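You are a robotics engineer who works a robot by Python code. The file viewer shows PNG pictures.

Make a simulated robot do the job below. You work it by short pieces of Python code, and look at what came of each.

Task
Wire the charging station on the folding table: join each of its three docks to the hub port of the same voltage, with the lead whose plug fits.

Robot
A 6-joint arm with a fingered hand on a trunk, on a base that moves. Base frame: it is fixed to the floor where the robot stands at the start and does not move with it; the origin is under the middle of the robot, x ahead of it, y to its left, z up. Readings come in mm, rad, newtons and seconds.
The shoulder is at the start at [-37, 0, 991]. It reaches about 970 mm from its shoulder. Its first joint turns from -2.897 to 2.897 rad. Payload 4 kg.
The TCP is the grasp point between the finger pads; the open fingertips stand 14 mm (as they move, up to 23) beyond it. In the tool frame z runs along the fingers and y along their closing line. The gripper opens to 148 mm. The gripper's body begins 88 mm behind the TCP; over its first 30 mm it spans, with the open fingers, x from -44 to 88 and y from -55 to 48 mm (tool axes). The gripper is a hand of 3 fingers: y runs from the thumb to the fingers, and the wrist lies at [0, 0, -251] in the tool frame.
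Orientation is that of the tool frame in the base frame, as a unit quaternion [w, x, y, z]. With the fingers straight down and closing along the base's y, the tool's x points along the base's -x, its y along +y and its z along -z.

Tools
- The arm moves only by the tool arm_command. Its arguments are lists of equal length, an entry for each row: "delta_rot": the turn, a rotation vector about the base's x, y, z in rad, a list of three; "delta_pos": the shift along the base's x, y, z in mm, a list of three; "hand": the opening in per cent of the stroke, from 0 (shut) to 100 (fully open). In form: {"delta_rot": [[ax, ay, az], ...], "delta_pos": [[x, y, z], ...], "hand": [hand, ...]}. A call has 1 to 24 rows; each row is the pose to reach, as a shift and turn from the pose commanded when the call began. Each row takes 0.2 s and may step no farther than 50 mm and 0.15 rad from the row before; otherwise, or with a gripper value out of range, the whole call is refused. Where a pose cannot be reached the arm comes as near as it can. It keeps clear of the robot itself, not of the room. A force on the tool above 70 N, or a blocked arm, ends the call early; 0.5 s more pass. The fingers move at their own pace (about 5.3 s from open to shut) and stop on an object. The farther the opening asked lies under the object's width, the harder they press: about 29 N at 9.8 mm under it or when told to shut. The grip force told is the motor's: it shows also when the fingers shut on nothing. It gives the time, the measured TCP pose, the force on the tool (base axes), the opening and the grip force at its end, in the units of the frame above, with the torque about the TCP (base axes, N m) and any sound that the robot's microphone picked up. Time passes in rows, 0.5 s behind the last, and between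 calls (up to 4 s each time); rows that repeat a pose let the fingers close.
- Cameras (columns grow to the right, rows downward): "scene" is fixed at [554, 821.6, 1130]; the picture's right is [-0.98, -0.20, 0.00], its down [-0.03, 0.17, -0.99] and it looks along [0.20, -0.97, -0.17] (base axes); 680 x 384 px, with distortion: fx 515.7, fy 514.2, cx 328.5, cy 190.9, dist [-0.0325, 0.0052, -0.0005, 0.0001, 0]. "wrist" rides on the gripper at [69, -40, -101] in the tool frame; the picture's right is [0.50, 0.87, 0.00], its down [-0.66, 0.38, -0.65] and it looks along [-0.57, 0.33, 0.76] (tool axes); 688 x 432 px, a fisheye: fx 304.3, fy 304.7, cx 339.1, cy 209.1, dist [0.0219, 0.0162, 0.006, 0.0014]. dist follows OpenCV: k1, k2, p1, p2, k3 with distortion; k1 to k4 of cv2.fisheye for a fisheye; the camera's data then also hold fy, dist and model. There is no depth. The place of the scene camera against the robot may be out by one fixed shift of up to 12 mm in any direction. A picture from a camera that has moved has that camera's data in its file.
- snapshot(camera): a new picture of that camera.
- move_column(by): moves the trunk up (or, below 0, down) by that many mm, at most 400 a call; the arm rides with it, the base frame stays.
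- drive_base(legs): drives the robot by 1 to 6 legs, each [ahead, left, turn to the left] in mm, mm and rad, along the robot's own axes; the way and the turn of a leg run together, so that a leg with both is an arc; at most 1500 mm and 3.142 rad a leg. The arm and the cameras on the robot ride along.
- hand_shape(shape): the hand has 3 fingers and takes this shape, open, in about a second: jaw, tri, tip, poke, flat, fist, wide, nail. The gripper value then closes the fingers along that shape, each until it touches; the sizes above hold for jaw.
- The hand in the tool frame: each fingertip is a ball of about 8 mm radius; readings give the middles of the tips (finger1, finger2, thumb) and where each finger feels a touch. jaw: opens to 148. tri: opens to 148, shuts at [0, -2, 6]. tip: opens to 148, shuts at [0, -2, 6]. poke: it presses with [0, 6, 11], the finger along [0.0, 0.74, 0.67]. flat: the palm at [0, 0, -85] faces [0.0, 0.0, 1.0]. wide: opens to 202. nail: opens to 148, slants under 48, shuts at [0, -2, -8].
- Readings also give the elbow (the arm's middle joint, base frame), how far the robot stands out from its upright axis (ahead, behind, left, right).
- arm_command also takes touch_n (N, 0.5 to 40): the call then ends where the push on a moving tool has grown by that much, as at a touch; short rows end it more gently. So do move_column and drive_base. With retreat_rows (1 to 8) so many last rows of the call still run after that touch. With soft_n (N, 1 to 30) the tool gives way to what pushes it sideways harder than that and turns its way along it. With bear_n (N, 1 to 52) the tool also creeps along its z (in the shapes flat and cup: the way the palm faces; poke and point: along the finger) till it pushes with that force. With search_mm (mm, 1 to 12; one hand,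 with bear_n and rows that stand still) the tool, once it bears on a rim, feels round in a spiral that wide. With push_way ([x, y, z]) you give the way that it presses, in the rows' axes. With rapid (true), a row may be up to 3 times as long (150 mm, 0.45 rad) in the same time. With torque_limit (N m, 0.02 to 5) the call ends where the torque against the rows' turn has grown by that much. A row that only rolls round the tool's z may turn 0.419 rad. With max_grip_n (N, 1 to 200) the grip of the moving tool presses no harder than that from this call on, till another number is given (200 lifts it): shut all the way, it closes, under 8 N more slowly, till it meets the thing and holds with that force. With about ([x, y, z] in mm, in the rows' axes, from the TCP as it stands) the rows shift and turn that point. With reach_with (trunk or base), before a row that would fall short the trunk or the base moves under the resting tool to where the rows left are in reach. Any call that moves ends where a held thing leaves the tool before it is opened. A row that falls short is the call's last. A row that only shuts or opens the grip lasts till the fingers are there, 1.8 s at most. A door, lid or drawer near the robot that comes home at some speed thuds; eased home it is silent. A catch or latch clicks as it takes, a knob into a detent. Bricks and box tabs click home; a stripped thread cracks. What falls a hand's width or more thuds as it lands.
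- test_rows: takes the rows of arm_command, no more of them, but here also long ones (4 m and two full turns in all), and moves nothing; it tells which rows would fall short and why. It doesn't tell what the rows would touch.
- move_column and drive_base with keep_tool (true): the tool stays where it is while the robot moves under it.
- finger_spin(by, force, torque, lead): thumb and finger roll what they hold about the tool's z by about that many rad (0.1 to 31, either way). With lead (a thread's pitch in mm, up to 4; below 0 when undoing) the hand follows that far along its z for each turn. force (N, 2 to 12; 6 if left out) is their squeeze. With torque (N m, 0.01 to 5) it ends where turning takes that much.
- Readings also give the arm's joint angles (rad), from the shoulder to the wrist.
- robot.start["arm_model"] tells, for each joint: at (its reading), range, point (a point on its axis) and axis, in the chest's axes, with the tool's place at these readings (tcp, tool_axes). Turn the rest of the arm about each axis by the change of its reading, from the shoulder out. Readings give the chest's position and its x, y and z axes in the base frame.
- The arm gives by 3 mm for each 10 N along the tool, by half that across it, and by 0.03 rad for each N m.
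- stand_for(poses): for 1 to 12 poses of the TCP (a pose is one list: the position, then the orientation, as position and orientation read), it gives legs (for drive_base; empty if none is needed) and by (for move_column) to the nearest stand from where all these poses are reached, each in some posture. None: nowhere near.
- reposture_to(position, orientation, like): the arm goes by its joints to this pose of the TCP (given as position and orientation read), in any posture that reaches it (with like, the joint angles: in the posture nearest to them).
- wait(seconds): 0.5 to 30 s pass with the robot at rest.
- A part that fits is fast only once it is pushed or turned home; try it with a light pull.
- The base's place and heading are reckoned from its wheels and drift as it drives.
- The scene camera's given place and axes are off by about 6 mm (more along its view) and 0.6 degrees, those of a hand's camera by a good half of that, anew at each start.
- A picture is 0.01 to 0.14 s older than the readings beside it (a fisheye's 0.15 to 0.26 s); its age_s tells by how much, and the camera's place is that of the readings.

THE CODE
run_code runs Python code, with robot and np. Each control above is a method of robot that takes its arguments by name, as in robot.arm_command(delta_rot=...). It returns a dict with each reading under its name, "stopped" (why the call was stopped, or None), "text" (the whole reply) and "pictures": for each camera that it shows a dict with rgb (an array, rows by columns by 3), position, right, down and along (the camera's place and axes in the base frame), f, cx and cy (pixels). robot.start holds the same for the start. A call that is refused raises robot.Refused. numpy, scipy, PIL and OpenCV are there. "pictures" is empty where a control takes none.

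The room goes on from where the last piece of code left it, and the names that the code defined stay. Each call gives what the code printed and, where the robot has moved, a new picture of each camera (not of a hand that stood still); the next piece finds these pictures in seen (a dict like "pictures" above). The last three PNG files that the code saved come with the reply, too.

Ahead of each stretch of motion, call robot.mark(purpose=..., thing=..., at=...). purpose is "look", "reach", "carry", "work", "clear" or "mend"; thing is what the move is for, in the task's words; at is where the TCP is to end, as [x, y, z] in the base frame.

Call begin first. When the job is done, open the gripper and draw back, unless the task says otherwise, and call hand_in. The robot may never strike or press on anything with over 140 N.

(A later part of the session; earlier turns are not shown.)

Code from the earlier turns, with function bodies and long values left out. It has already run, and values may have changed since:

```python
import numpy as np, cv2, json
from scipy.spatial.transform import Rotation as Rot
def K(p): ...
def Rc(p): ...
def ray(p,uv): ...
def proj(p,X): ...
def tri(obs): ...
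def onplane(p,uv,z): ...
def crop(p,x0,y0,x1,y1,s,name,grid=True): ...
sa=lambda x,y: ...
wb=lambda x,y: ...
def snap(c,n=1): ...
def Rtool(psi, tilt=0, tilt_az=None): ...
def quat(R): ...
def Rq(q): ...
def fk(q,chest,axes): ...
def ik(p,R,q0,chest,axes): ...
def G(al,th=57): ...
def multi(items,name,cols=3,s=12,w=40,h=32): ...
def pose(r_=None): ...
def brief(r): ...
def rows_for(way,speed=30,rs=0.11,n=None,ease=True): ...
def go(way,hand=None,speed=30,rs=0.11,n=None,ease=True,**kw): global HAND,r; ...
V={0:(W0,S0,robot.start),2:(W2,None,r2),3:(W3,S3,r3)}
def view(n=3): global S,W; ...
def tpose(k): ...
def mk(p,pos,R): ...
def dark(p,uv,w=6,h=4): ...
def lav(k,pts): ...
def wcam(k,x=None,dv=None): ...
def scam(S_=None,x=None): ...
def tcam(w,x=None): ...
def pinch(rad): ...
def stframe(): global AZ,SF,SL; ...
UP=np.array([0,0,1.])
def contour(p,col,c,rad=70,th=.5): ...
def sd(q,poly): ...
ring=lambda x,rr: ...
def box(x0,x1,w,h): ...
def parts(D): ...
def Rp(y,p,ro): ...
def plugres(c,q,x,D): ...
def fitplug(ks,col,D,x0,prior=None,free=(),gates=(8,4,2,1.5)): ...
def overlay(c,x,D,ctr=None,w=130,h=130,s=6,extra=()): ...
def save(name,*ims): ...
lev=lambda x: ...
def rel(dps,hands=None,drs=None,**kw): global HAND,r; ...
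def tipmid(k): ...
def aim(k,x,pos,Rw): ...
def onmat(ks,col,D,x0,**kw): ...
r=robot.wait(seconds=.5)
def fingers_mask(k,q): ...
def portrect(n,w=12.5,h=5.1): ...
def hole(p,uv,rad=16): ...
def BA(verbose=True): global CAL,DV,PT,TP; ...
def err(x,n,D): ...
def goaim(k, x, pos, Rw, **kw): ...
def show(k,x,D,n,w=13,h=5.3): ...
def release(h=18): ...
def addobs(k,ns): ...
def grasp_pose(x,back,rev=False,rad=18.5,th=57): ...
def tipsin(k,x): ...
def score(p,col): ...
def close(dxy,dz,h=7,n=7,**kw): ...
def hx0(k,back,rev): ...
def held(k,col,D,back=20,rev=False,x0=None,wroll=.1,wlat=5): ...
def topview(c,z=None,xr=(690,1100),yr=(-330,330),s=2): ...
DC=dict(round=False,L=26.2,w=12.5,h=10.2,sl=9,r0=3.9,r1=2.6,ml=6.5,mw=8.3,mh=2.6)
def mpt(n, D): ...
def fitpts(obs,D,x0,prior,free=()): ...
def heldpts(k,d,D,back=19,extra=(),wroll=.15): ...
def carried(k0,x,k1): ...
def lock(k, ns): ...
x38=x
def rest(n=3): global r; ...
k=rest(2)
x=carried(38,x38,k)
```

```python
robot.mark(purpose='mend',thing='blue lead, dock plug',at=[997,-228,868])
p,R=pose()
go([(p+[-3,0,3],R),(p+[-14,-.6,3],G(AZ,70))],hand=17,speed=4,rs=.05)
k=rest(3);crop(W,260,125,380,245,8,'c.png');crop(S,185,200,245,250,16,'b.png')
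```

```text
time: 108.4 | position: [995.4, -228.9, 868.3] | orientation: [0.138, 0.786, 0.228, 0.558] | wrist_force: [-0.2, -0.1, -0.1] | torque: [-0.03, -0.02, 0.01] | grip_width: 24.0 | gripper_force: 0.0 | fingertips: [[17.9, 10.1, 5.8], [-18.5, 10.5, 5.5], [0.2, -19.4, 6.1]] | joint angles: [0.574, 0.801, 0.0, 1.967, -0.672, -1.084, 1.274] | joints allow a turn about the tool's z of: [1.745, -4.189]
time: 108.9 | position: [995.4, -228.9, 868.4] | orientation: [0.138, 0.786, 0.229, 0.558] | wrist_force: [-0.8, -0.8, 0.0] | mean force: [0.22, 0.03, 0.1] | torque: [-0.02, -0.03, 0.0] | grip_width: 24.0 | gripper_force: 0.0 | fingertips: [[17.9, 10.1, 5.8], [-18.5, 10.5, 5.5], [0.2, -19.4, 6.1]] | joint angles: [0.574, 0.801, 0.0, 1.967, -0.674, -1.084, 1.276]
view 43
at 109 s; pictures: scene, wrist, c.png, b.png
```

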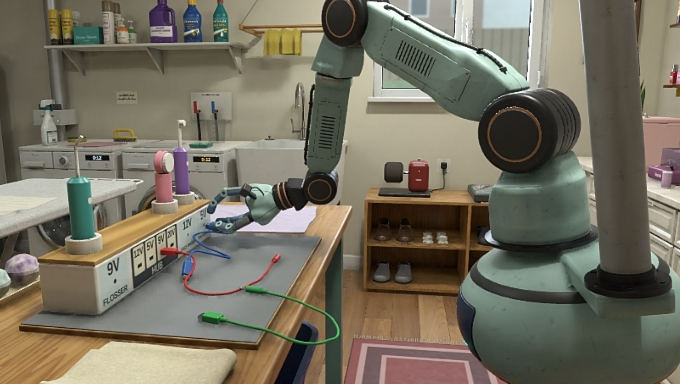

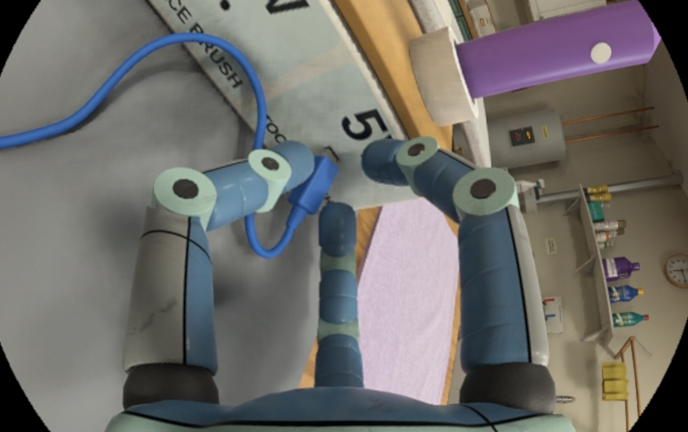

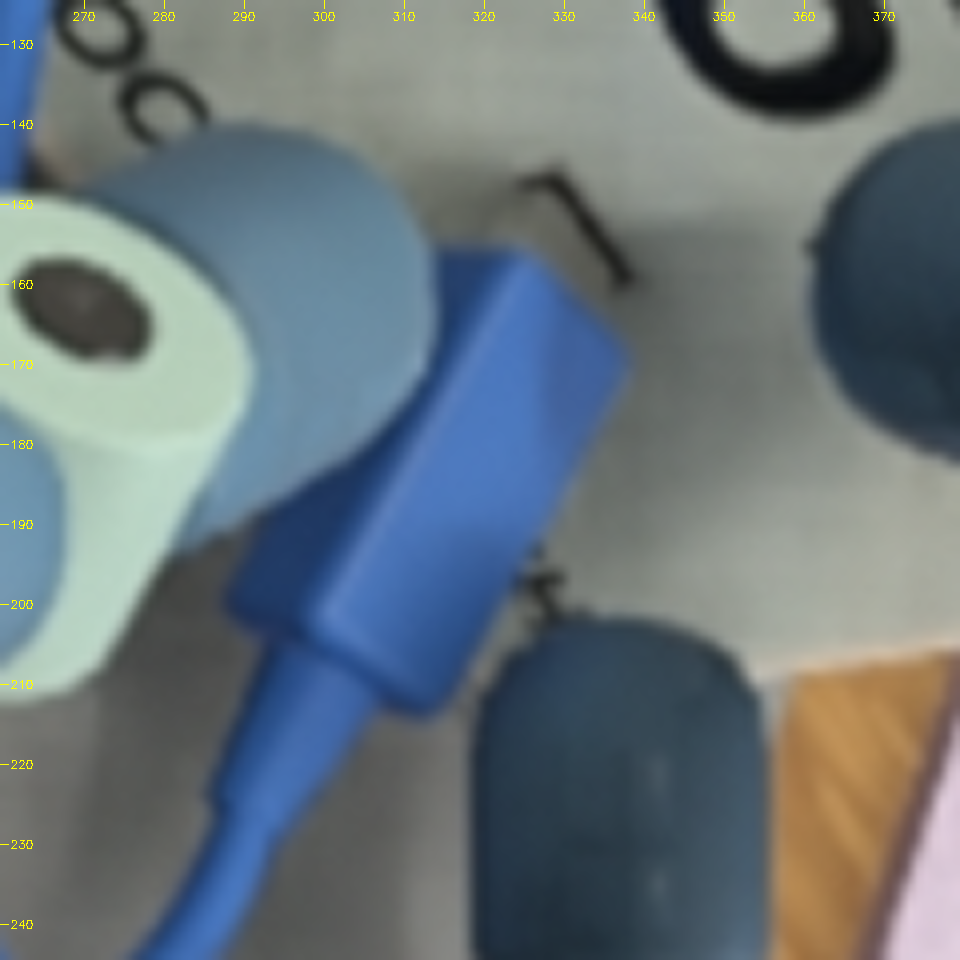

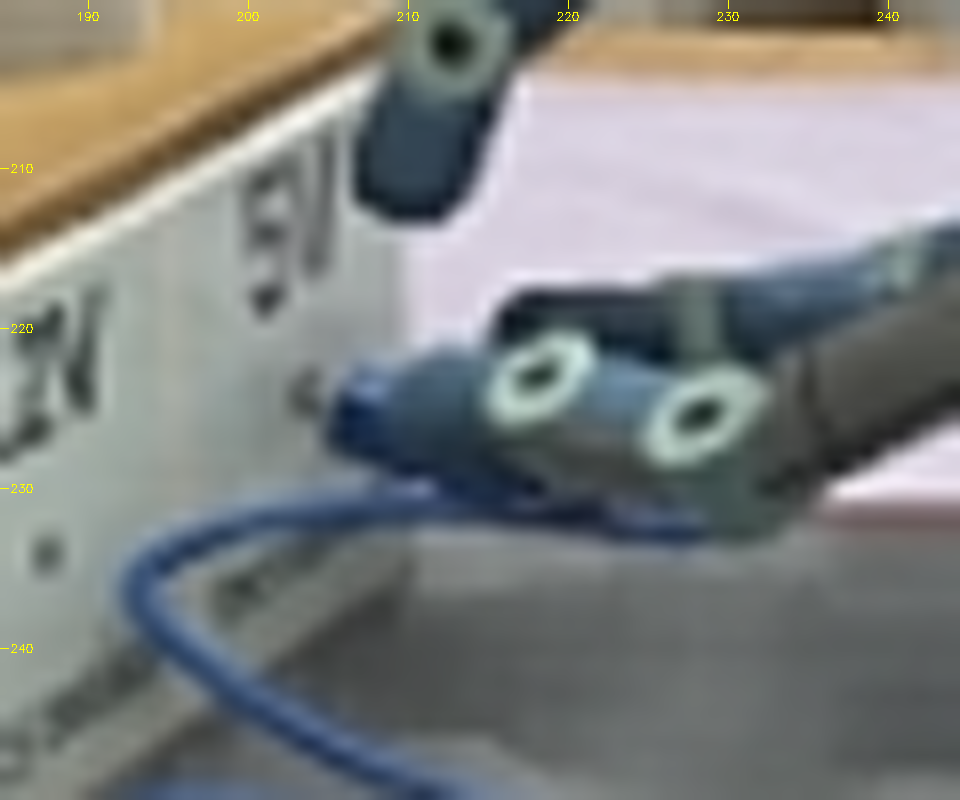

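```python
def thru(x,n):
    d=Rp(*x[3:6])[:,0];t=(PT[n]-x[:3])@SF/(d@SF);q=x[:3]+d*t-PT[n];return [q@SL*2,q[2]*2]
print(proj(wcam(43),portrect('d5',9.2,3.4)))
x,_=fitpts([(wcam(43),dict(RLT=(299.3,203),FLT=(325,155.5),FRT=(338.7,168.5),RRT=(314,214.5),RLB=(287.3,200),SRE=(290,226)))],DC,np.r_[PT['d5']-SF*5,AZ,15,0],lambda x:thru(x,'d5'))
err(x,'d5',DC);tipsin(43,x);show(43,x,DC,'d5',9.2,3.4);x43=x
```

```text
[[332.87 160.32]
 [338.2  158.88]
 [328.95 145.39]
 [323.58 147.05]]
fit [1020.91 -228.4   850.62   15.46   19.81   -0.23] res [-0.3 -0.1 -0.6  0.9 -0.6  1.4  0.6  0.1 -0.7 -0.3  1.5 -1.8  0.9  0.6]
tip vs port: ahead 0.18 left 0.91 up 0.63 | yaw 12.9 pitch 19.8 roll -0.2
tips in plug frame [[0.4, 4.1, 36.3], [-23.6, -11.5, 13.7], [-14.9, 22.7, 11.7]]
at 109 s; pictures: a.png
```

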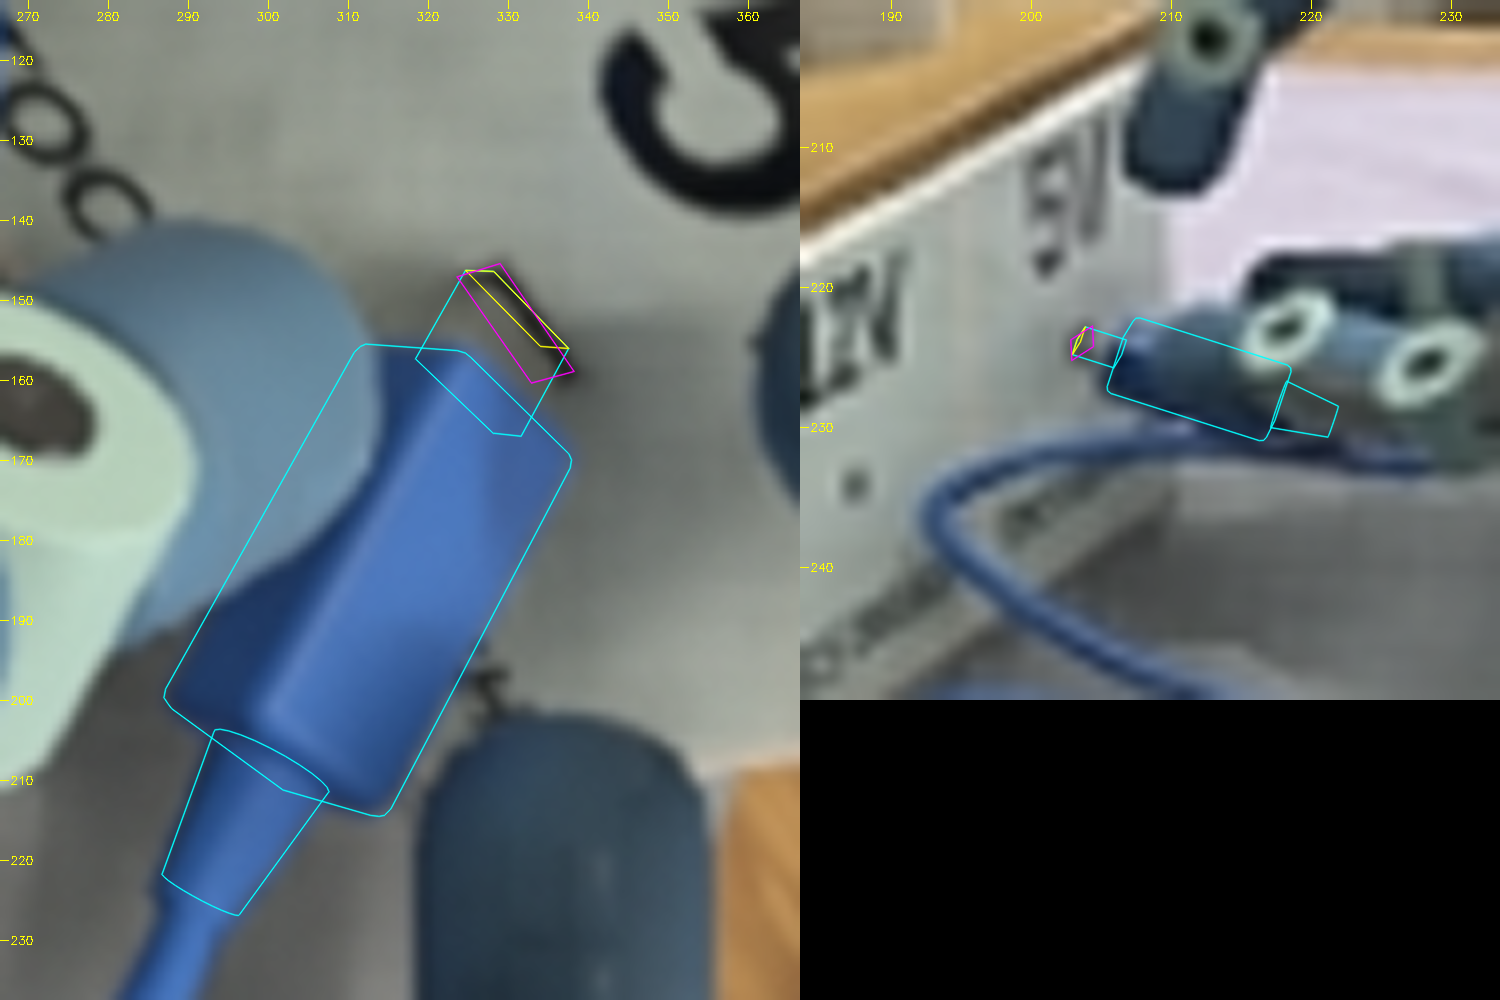

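```python
def regrip_pose(x,back,low,threl,rad=13.7):
    Rw=Rp(*x[3:6]);Rg=Rw@G(0,threl);return x[:3]+Rw@[-back,0,low]-Rg@pinch(rad),Rg
xs=x43.copy();xs[:3]+=[.8,-.4,-.4]
tgt,Rg=regrip_pose(xs,19.5,-3,54.5);print(tgt,pose()[0])
print(ik(tgt,Rg,np.array(r['joint angles']),np.array(r['chest position']),r['chest axes']))
go([(tgt+[-1,0,12],Rg),(tgt,Rg)],speed=3,rs=.07)
k=rest(2);crop(W,260,125,390,255,8,'c.png');show(k,x43,DC,'d5',9.2,3.4);tipsin(k,x43)
```

```text
[1001.22 -234.44  849.01] [ 995.4 -228.9  868.4]
(array([ 0.66,  0.94,  0.  ,  1.78, -0.99, -1.2 ,  1.36]), np.float64(1.8688790143186948e-05))
time: 111.1 | position: [1002.9, -233.1, 849.1] | orientation: [0.077, 0.735, 0.307, 0.6] | wrist_force: [0.4, 0.1, -0.6] | torque: [-0.03, 0.02, 0.03] | grip_width: 24.0 | gripper_force: 0.0 | fingertips: [[17.9, 10.1, 5.8], [-18.5, 10.5, 5.5], [0.2, -19.4, 6.1]] | joint angles: [0.658, 0.941, 0.0, 1.777, -0.986, -1.203, 1.361] | joints allow a turn about the tool's z of: [1.571, -4.363]
time: 111.6 | position: [1002.7, -233.2, 848.9] | orientation: [0.077, 0.735, 0.307, 0.6] | wrist_force: [-0.2, -0.3, 0.1] | mean force: [-0.35, 0.14, -0.34] | torque: [-0.03, 0.01, -0.03] | grip_width: 24.0 | gripper_force: 0.1 | fingertips: [[17.9, 10.1, 5.8], [-18.5, 10.5, 5.5], [0.2, -19.4, 6.1]] | joint angles: [0.658, 0.941, 0.0, 1.777, -0.986, -1.203, 1.36]
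view 44
tips in plug frame [[-1.7, 1.4, 18.0], [-20.1, -17.0, -7.4], [-18.8, 18.2, -6.6]]
at 112 s; pictures: scene, wrist, c.png, a.png
```

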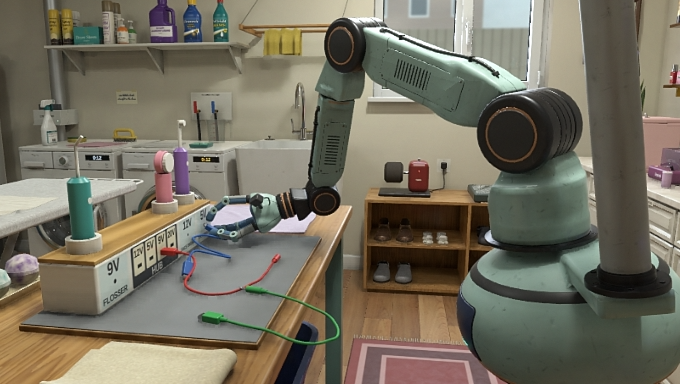

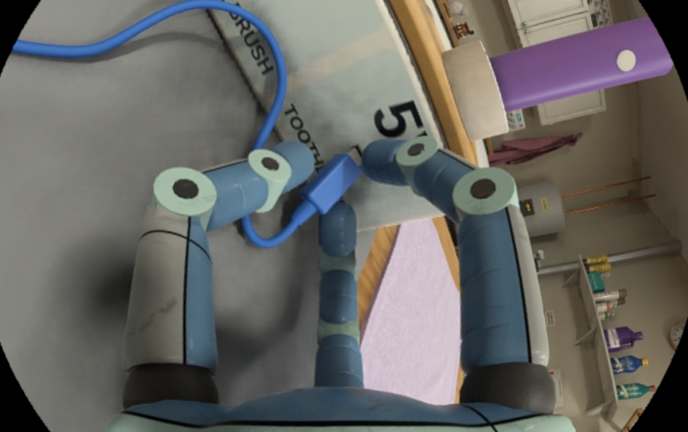

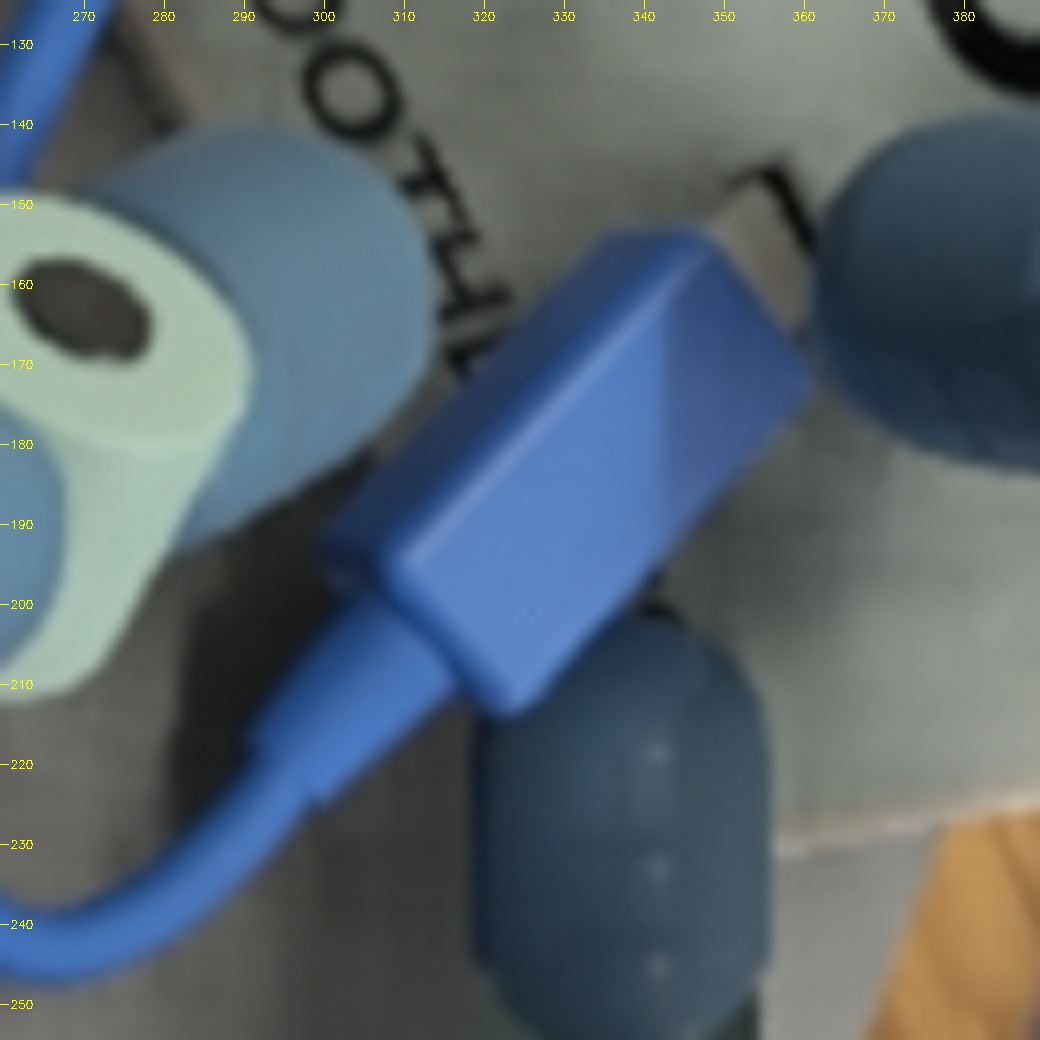

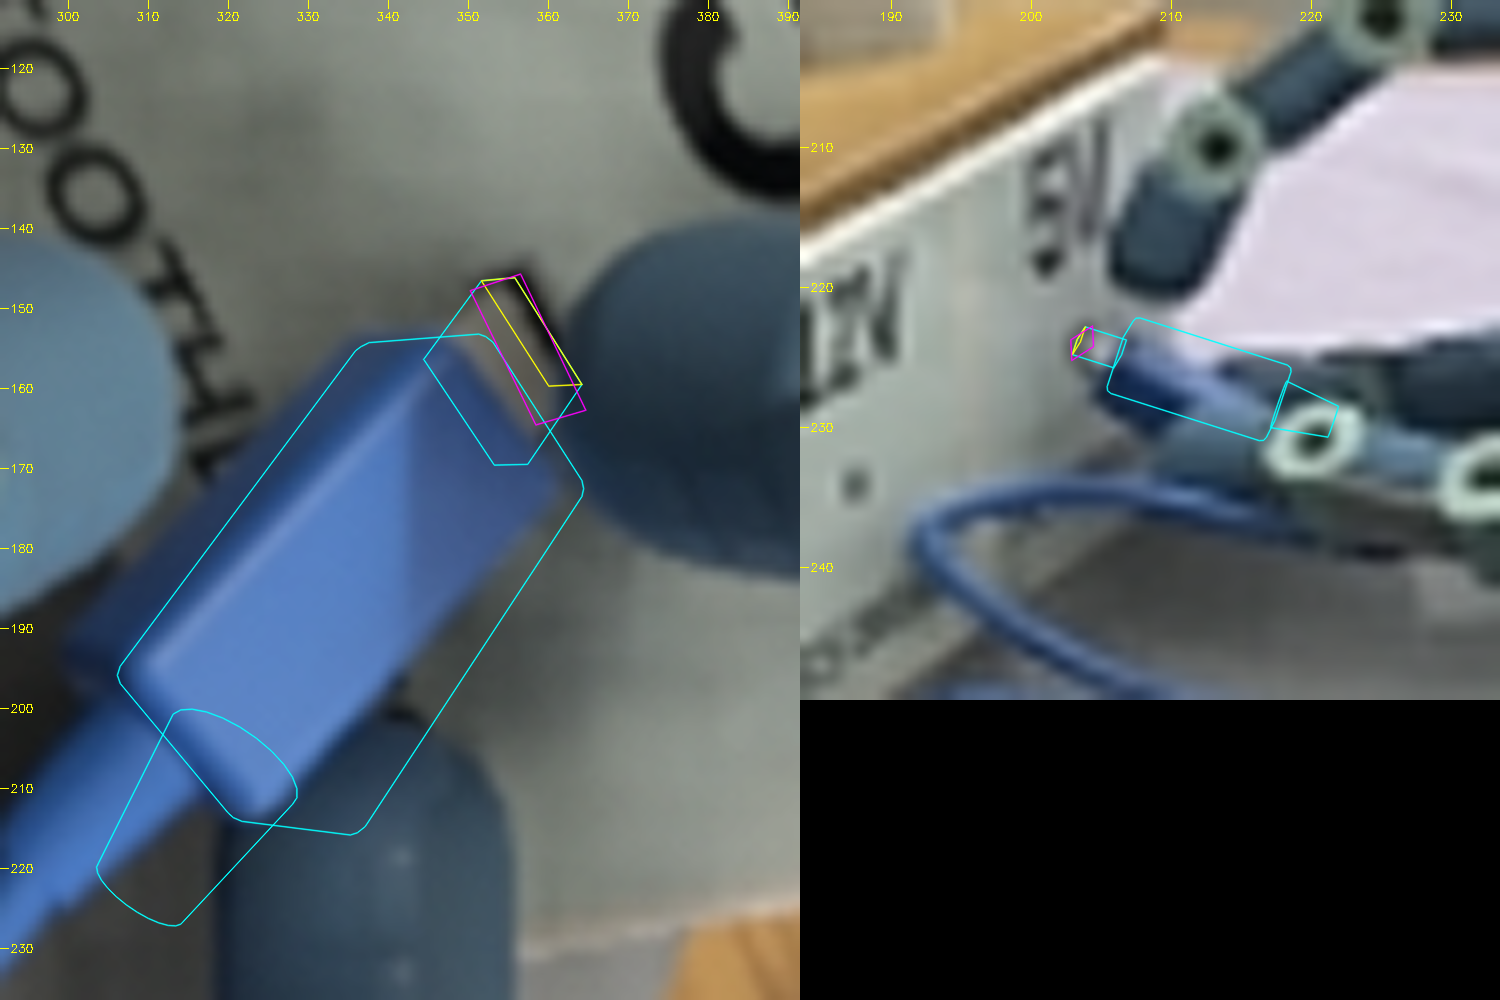

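```python
x,_=fitpts([(wcam(44),dict(RLT=(308,195.5),FLT=(348,153),FRT=(361.5,171),RRT=(324,214.7),RLB=(299,192.5),FLB=(336,152.7),SRE=(295.5,220.5)))],DC,x43,lambda x:thru(x,'d5'))
err(x,'d5',DC);tipsin(44,x);show(44,x,DC,'d5',9.2,3.4);x44=x
```

```text
fit [1021.71 -228.    849.37   16.63   33.11   -6.26] res [-0.1  0.2 -0.9  0.5 -0.1  1.6  0.5 -0.6 -0.6 -0.  -0.3  0.2  1.6 -1.6  1.2  0.6]
tip vs port: ahead 0.28 left 1.23 up 0.79 | yaw 14.1 pitch 33.1 roll -6.3
tips in plug frame [[2.5, -0.6, 19.5], [-21.6, -16.7, -2.6], [-19.6, 18.4, 1.1]]
at 112 s; pictures: a.png
```

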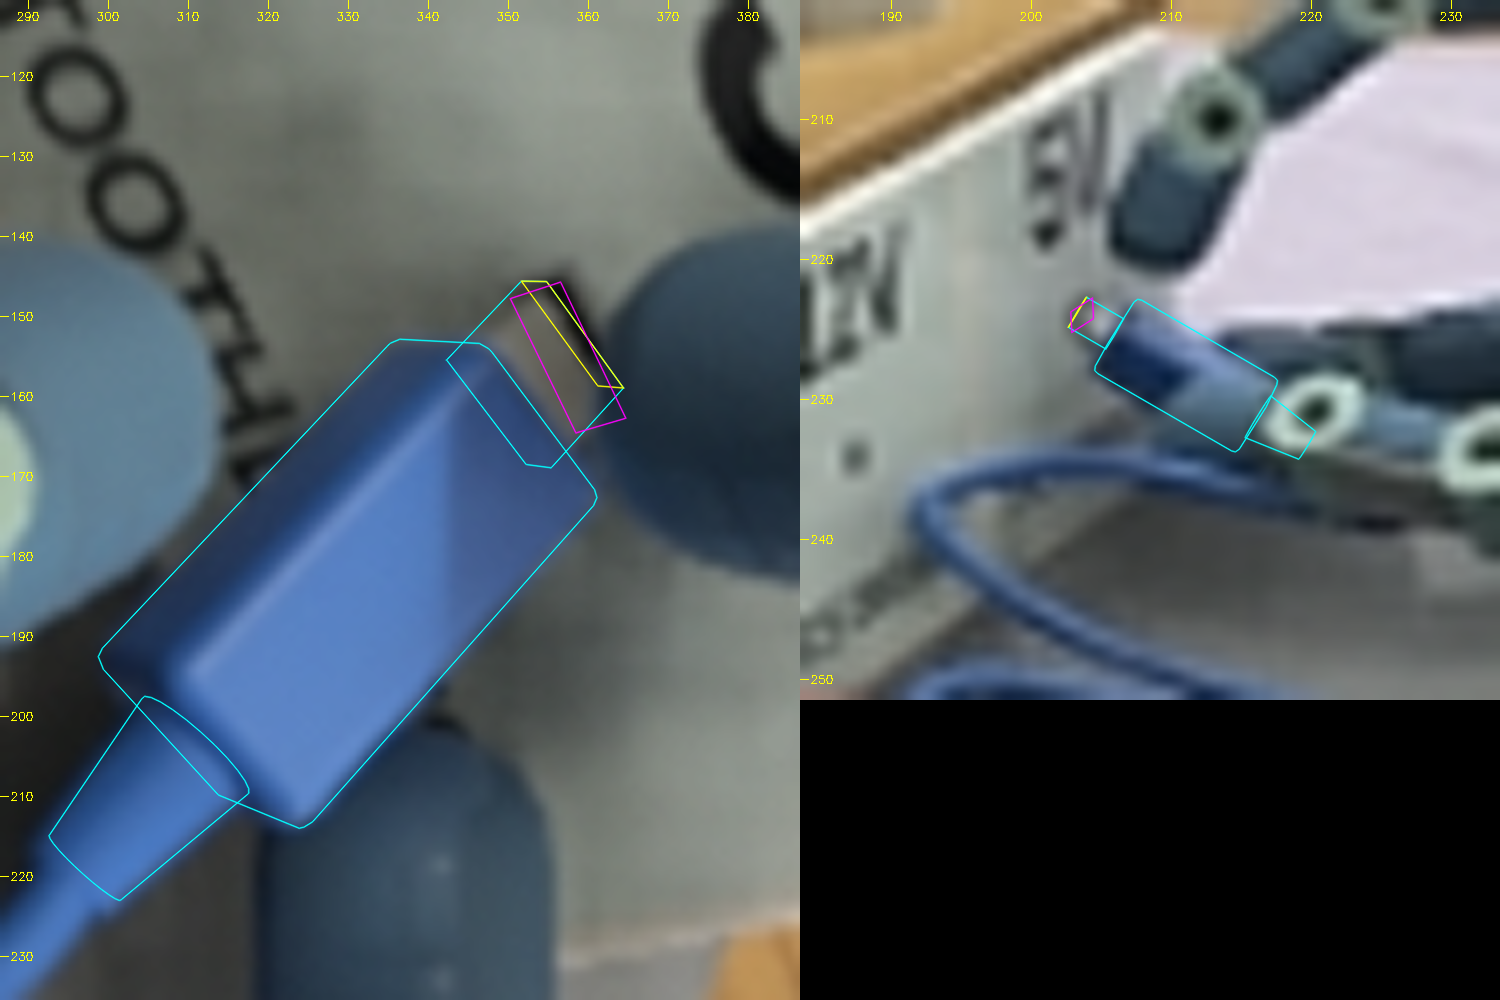

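```python
rel([[0,-.4,-.8]]+[[0,-.4,-1.5]]*6,[0]*7,max_grip_n=8)
k=view(2);crop(W,270,125,390,245,8,'c.png');crop(S,185,200,245,250,16,'b.png')
```

```text
time: 113.9 | position: [1001.3, -232.3, 848.2] | orientation: [0.078, 0.734, 0.307, 0.6] | wrist_force: [-2.5, -0.1, 3.2] | mean force: [-1.82, -0.92, 2.72] | torque: [0.0, -0.1, -0.02] | grip_width: 11.3 | gripper_force: 7.4 | fingertips: [[6.6, 4.0, 4.0], [-11.3, 8.6, 5.3], [0.5, -12.9, 4.9]] | touch: [[2.1, 7.3, 12.7], [-8.8, 2.9, 6.8], [-2.9, -7.6, 5.1]] | joint angles: [0.66, 0.944, 0.0, 1.777, -0.984, -1.208, 1.356] | joints allow a turn about the tool's z of: [1.571, -4.363]
view 45
at 114 s; pictures: scene, wrist, c.png, b.png
```

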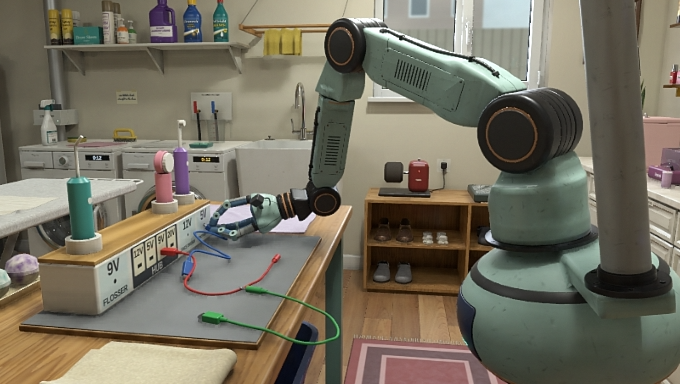

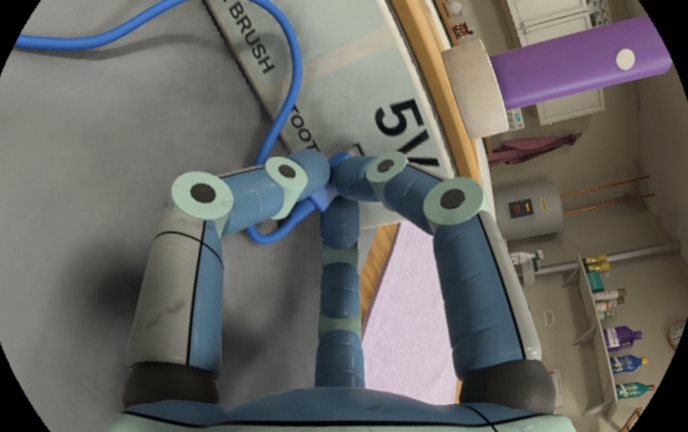

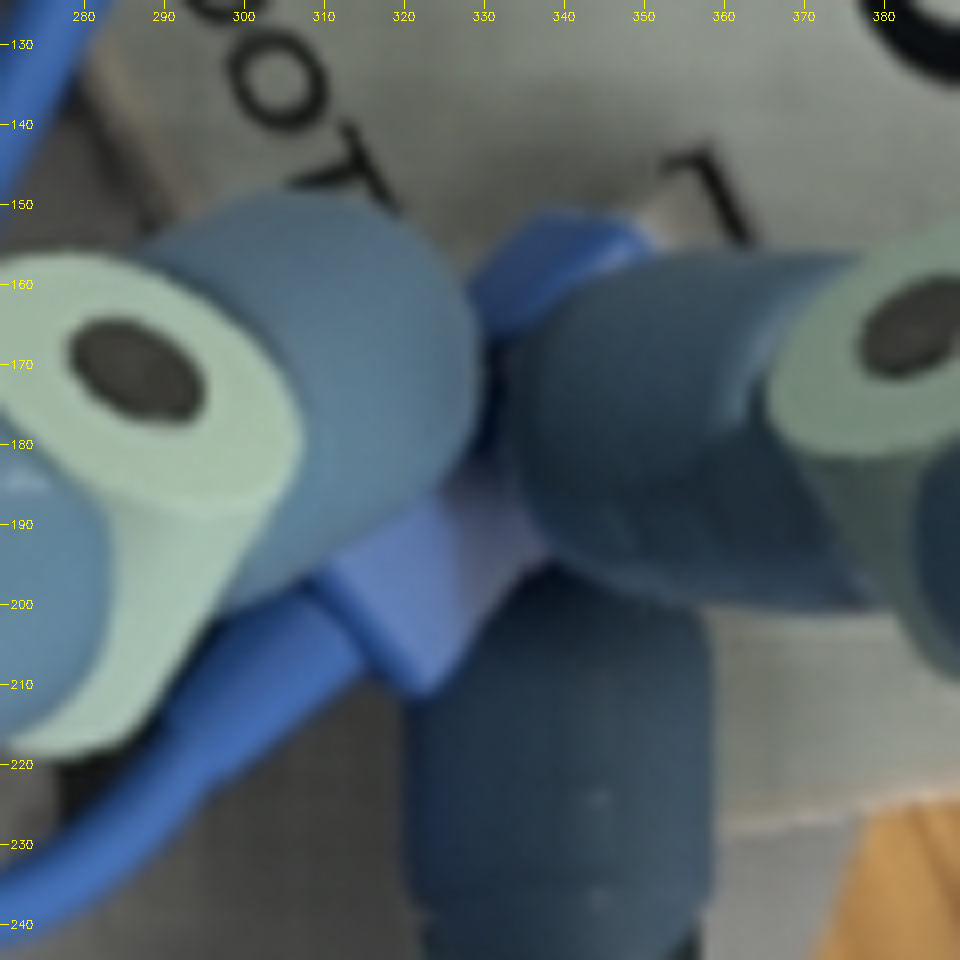

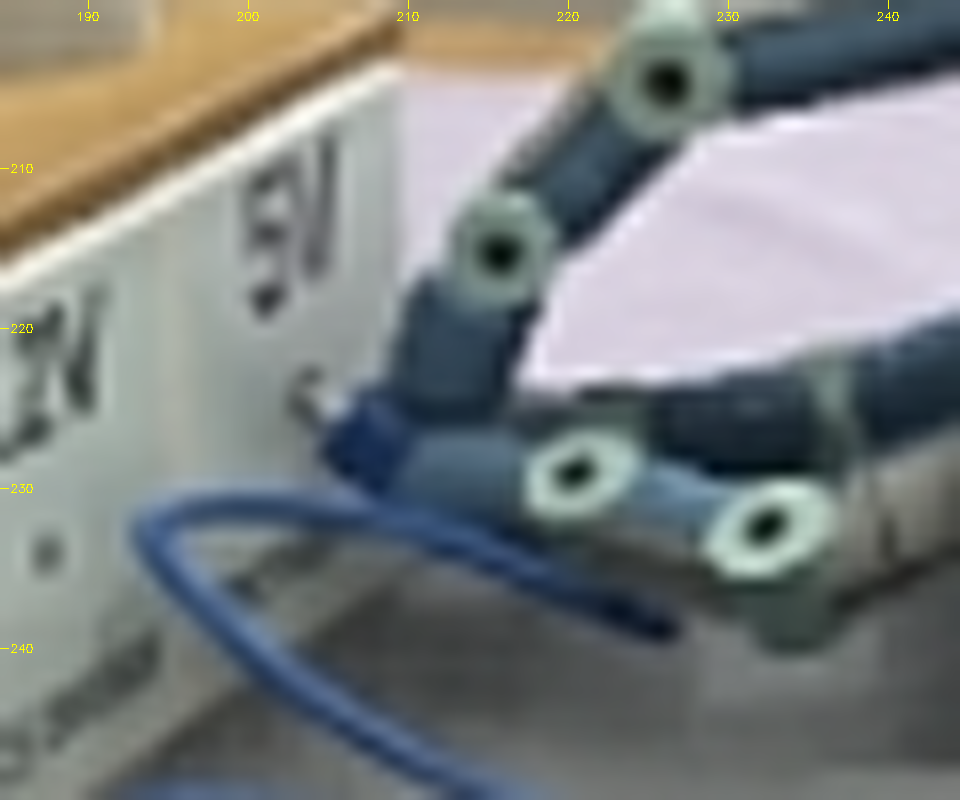

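```python
x,_=fitpts([(wcam(45),dict(RLT=(308.7,195.5),FLT=(349,152),RRT=(323.3,212),FLB=(337,150.5),SRE=(294,218)))],DC,x44,lambda x:thru(x,'d5')+[(Rp(*x[3:6]).T@(hx0(45,0,False)[1]-x[:3]))[1]*2])
err(x,'d5',DC);tipsin(45,x);show(45,x,DC,'d5',9.2,3.4);x45=x
p,R=tipmid(45);print((p+np.array(r['touch'],float)@R.T-x[:3])@Rp(*x[3:]))
```

```text
fit [1020.51 -227.66  848.31   14.99   33.93    1.34] res [-0.2 -0.9 -0.2  1.7 -0.2  0.8 -0.8  0.5  1.6 -1.6  1.7  0.4  0.2]
tip vs port: ahead -0.91 left 1.45 up -0.19 | yaw 12.5 pitch 33.9 roll 1.3
tips in plug frame [[-8.6, 1.1, 12.7], [-17.7, -12.1, 3.5], [-18.5, 12.4, 2.9]]
[[ -4.65  -4.16   4.8 ]
 [-17.32  -5.94   1.73]
 [-18.6    6.12   2.66]]
at 114 s; pictures: a.png
```

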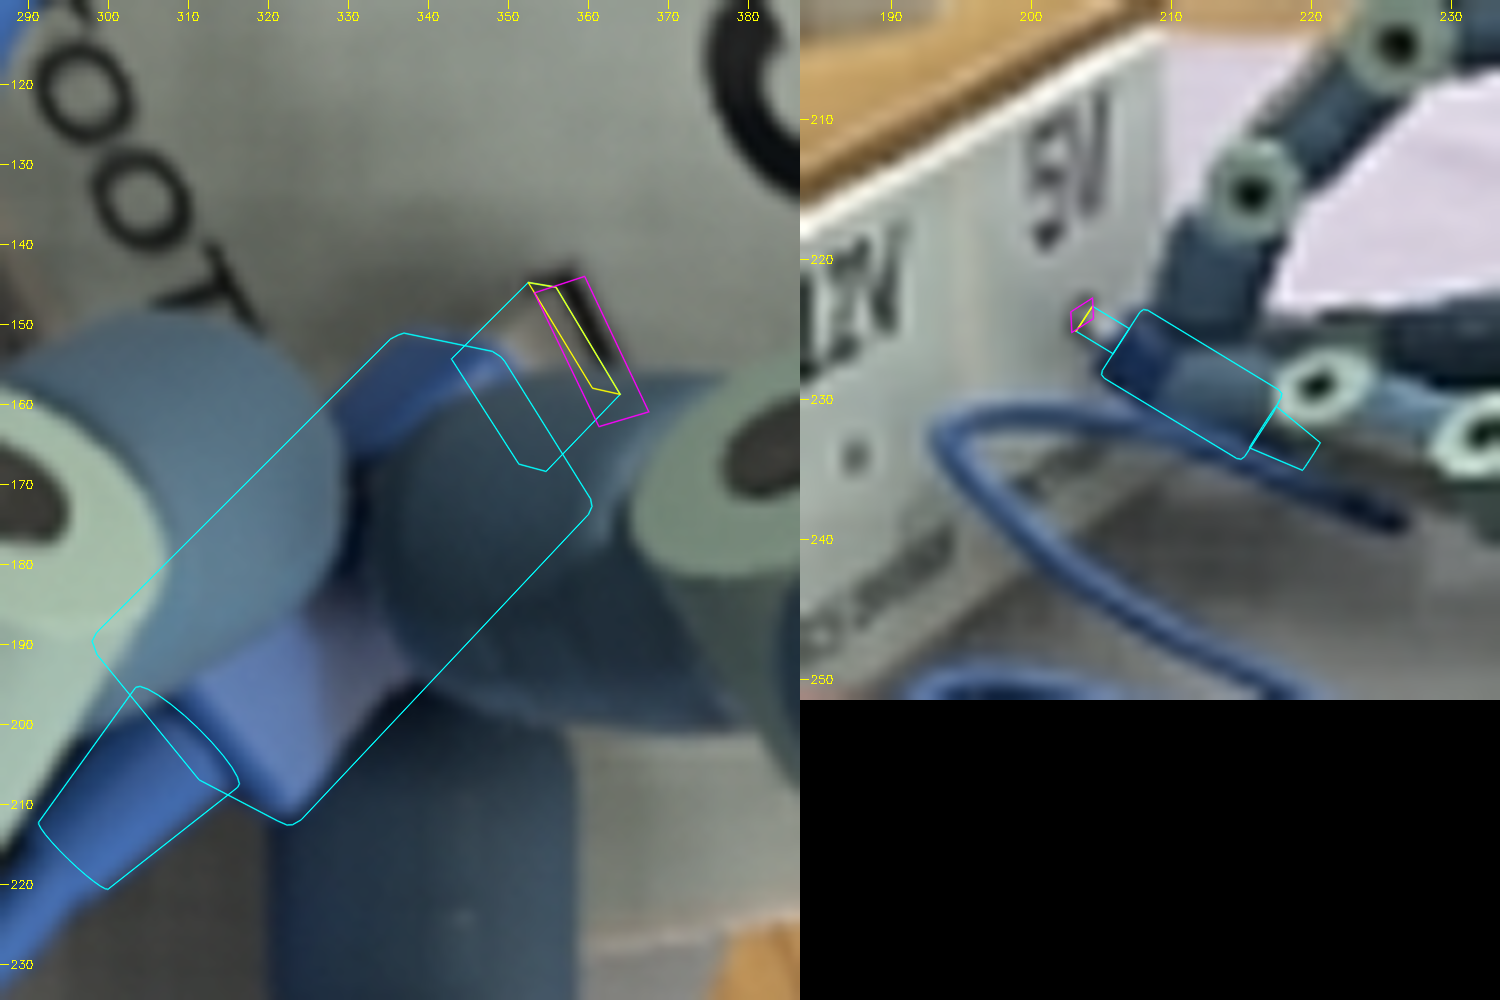

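```python
robot.mark(purpose='work',thing='blue lead, dock plug into the 5V toothbrush dock',at=[1008,-228,864])
p,R=tipmid(45);m=hx0(45,0,False)[1];piv=x45[:3]+Rp(*x45[3:])@[6,0,-1]
dps=[];drs=[]
for s in np.linspace(0,1,9)[1:]:
    Rw=Rp(x45[3]+(AZ-x45[3])*s,x45[4]-35.5*s,x45[5]*(1-s));Rh=Rp(x45[3]+(AZ-x45[3])*s,x45[4]-31*s,x45[5]*(1-s))@Rp(*x45[3:]).T
    m1=piv+Rw@Rp(*x45[3:]).T@(m-piv)+SF*.5*s
    dps.append(m1+Rh@(p-m)-p);drs.append(Rot.from_matrix(Rh).as_rotvec())
print(dps[-1],drs[-1],ik(p+dps[-1],Rh@R,np.array(r['joint angles']),np.array(r['chest position']),r['chest axes']))
rel(dps+dps[-1:]*2,None,drs+drs[-1:]*2)
k=view(3);x=carried(45,x45,k);err(x,'d5',DC);show(k,x,DC,'d5',9.2,3.4);crop(W,270,125,390,245,8,'c.png')
```

```text
[ 2.2   5.96 15.58] [-0.1   0.53 -0.22] (array([ 0.51,  0.65,  0.  ,  1.82, -1.16, -0.44,  1.81]), np.float64(0.0003679730727804557))
time: 116.0 | position: [1003.5, -228.1, 863.2] | orientation: [0.094, 0.89, 0.268, 0.358] | wrist_force: [-1.2, 0.2, 1.6] | mean force: [-1.52, 0.17, 2.63] | torque: [0.01, -0.04, 0.02] | grip_width: 11.0 | gripper_force: 8.6 | fingertips: [[4.4, 1.5, 2.7], [-11.3, 8.6, 5.3], [0.5, -12.9, 4.9]] | touch: [[1.6, 2.1, 11.4], [-9.4, 3.3, 6.2], [-3.4, -8.0, 4.4]] | joint angles: [0.51, 0.651, 0.0, 1.817, -1.192, -0.44, 1.836] | joints allow a turn about the tool's z of: [1.047, -4.887]
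view 46
tip vs port: ahead 0.70 left 0.46 up 1.58 | yaw 0.3 pitch 2.7 roll 0.2
at 116 s; pictures: scene, wrist, a.png, c.png
```

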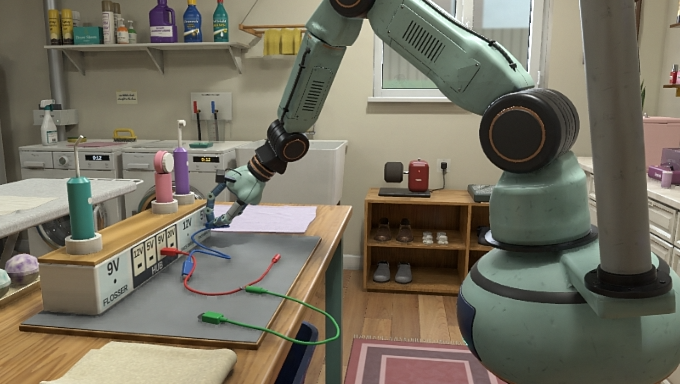

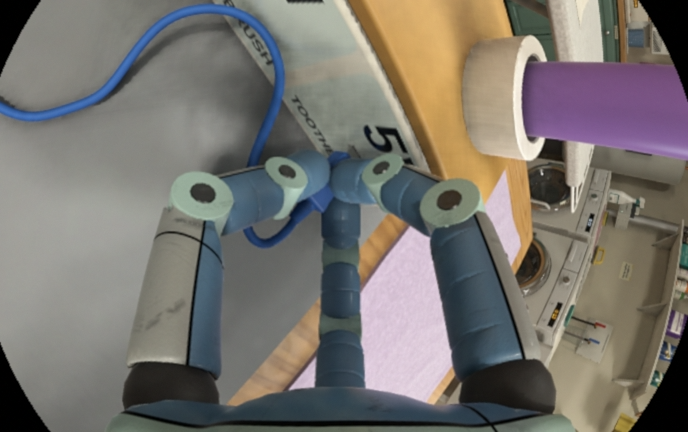

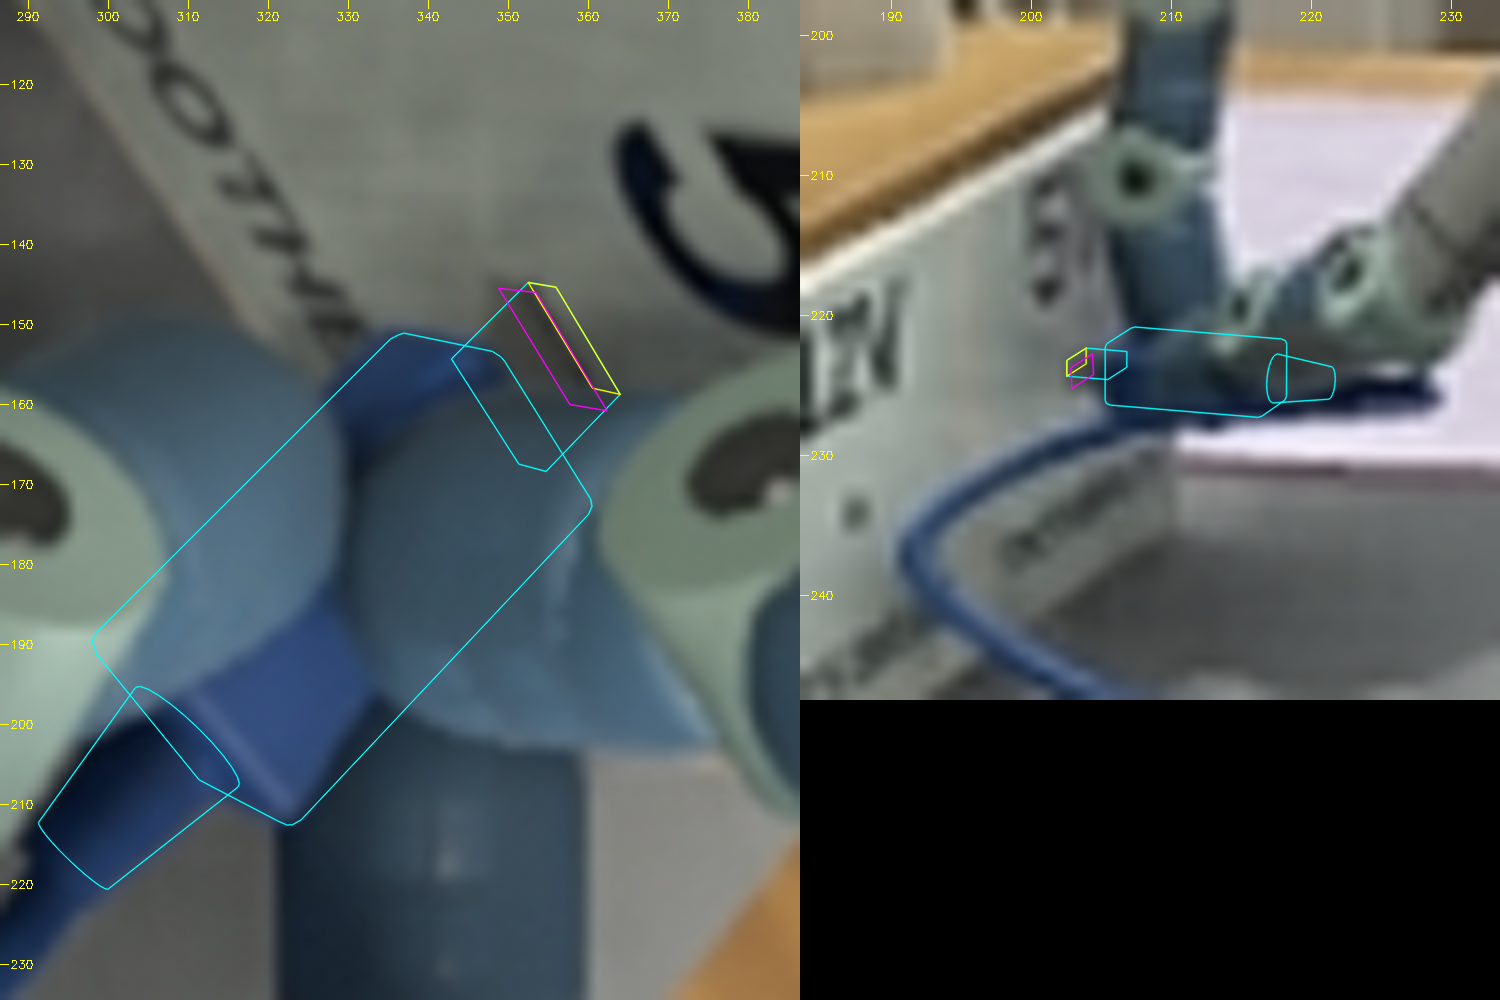

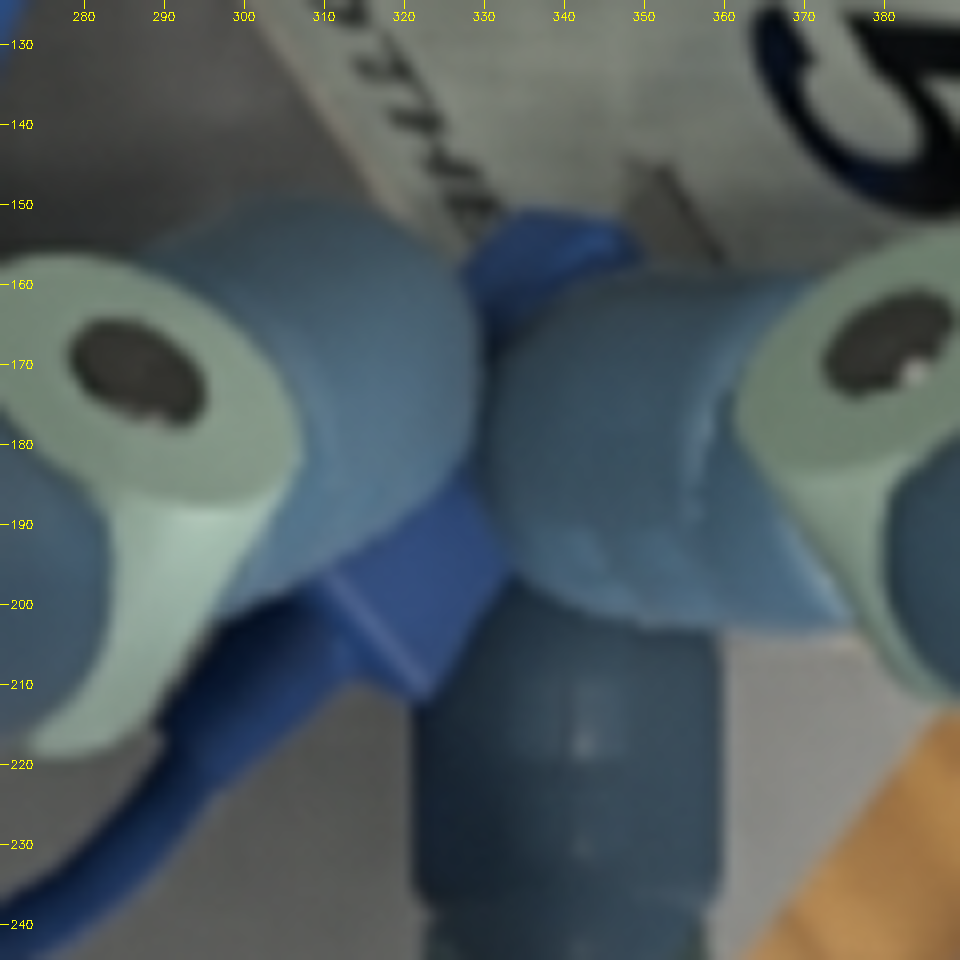

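```python
def push(d,up=0,left=0,n=3,**kw):
    v=SF*d+UP*up+SL*left;return rel([v*(i+1)/n for i in range(n)]+[v]*2,**kw)
def cmp(k0,k1,sb=(190,205,230,240)):
    save('c.png',crop(V[k0][0],285,135,375,230,8,'/tmp/t.jpg'),crop(V[k1][0],285,135,375,230,8,'/tmp/t.jpg'))
    save('b.png',crop(V[k0][1],*sb,16,'/tmp/t.jpg'),crop(V[k1][1],*sb,16,'/tmp/t.jpg'))
push(3,-.3)
k=view(3);cmp(46,k)
```

```text
time: 117.2 | position: [1003.6, -228.2, 864.9] | orientation: [0.093, 0.89, 0.268, 0.356] | wrist_force: [-5.0, -1.1, 2.1] | mean force: [-5.02, -0.38, 2.22] | torque: [0.0, -0.01, 0.0] | grip_width: 11.9 | gripper_force: 8.1 | fingertips: [[2.7, 1.5, 2.4], [-11.8, 6.3, 5.3], [0.5, -12.9, 4.9]] | touch: [[0.8, 0.9, 11.3], [-9.3, 3.0, 6.0], [-2.9, -9.4, 5.3]] | joint angles: [0.506, 0.653, 0.0, 1.81, -1.199, -0.435, 1.847] | joints allow a turn about the tool's z of: [1.047, -4.887]
view 47
at 117 s; pictures: scene, wrist, c.png, b.png
```

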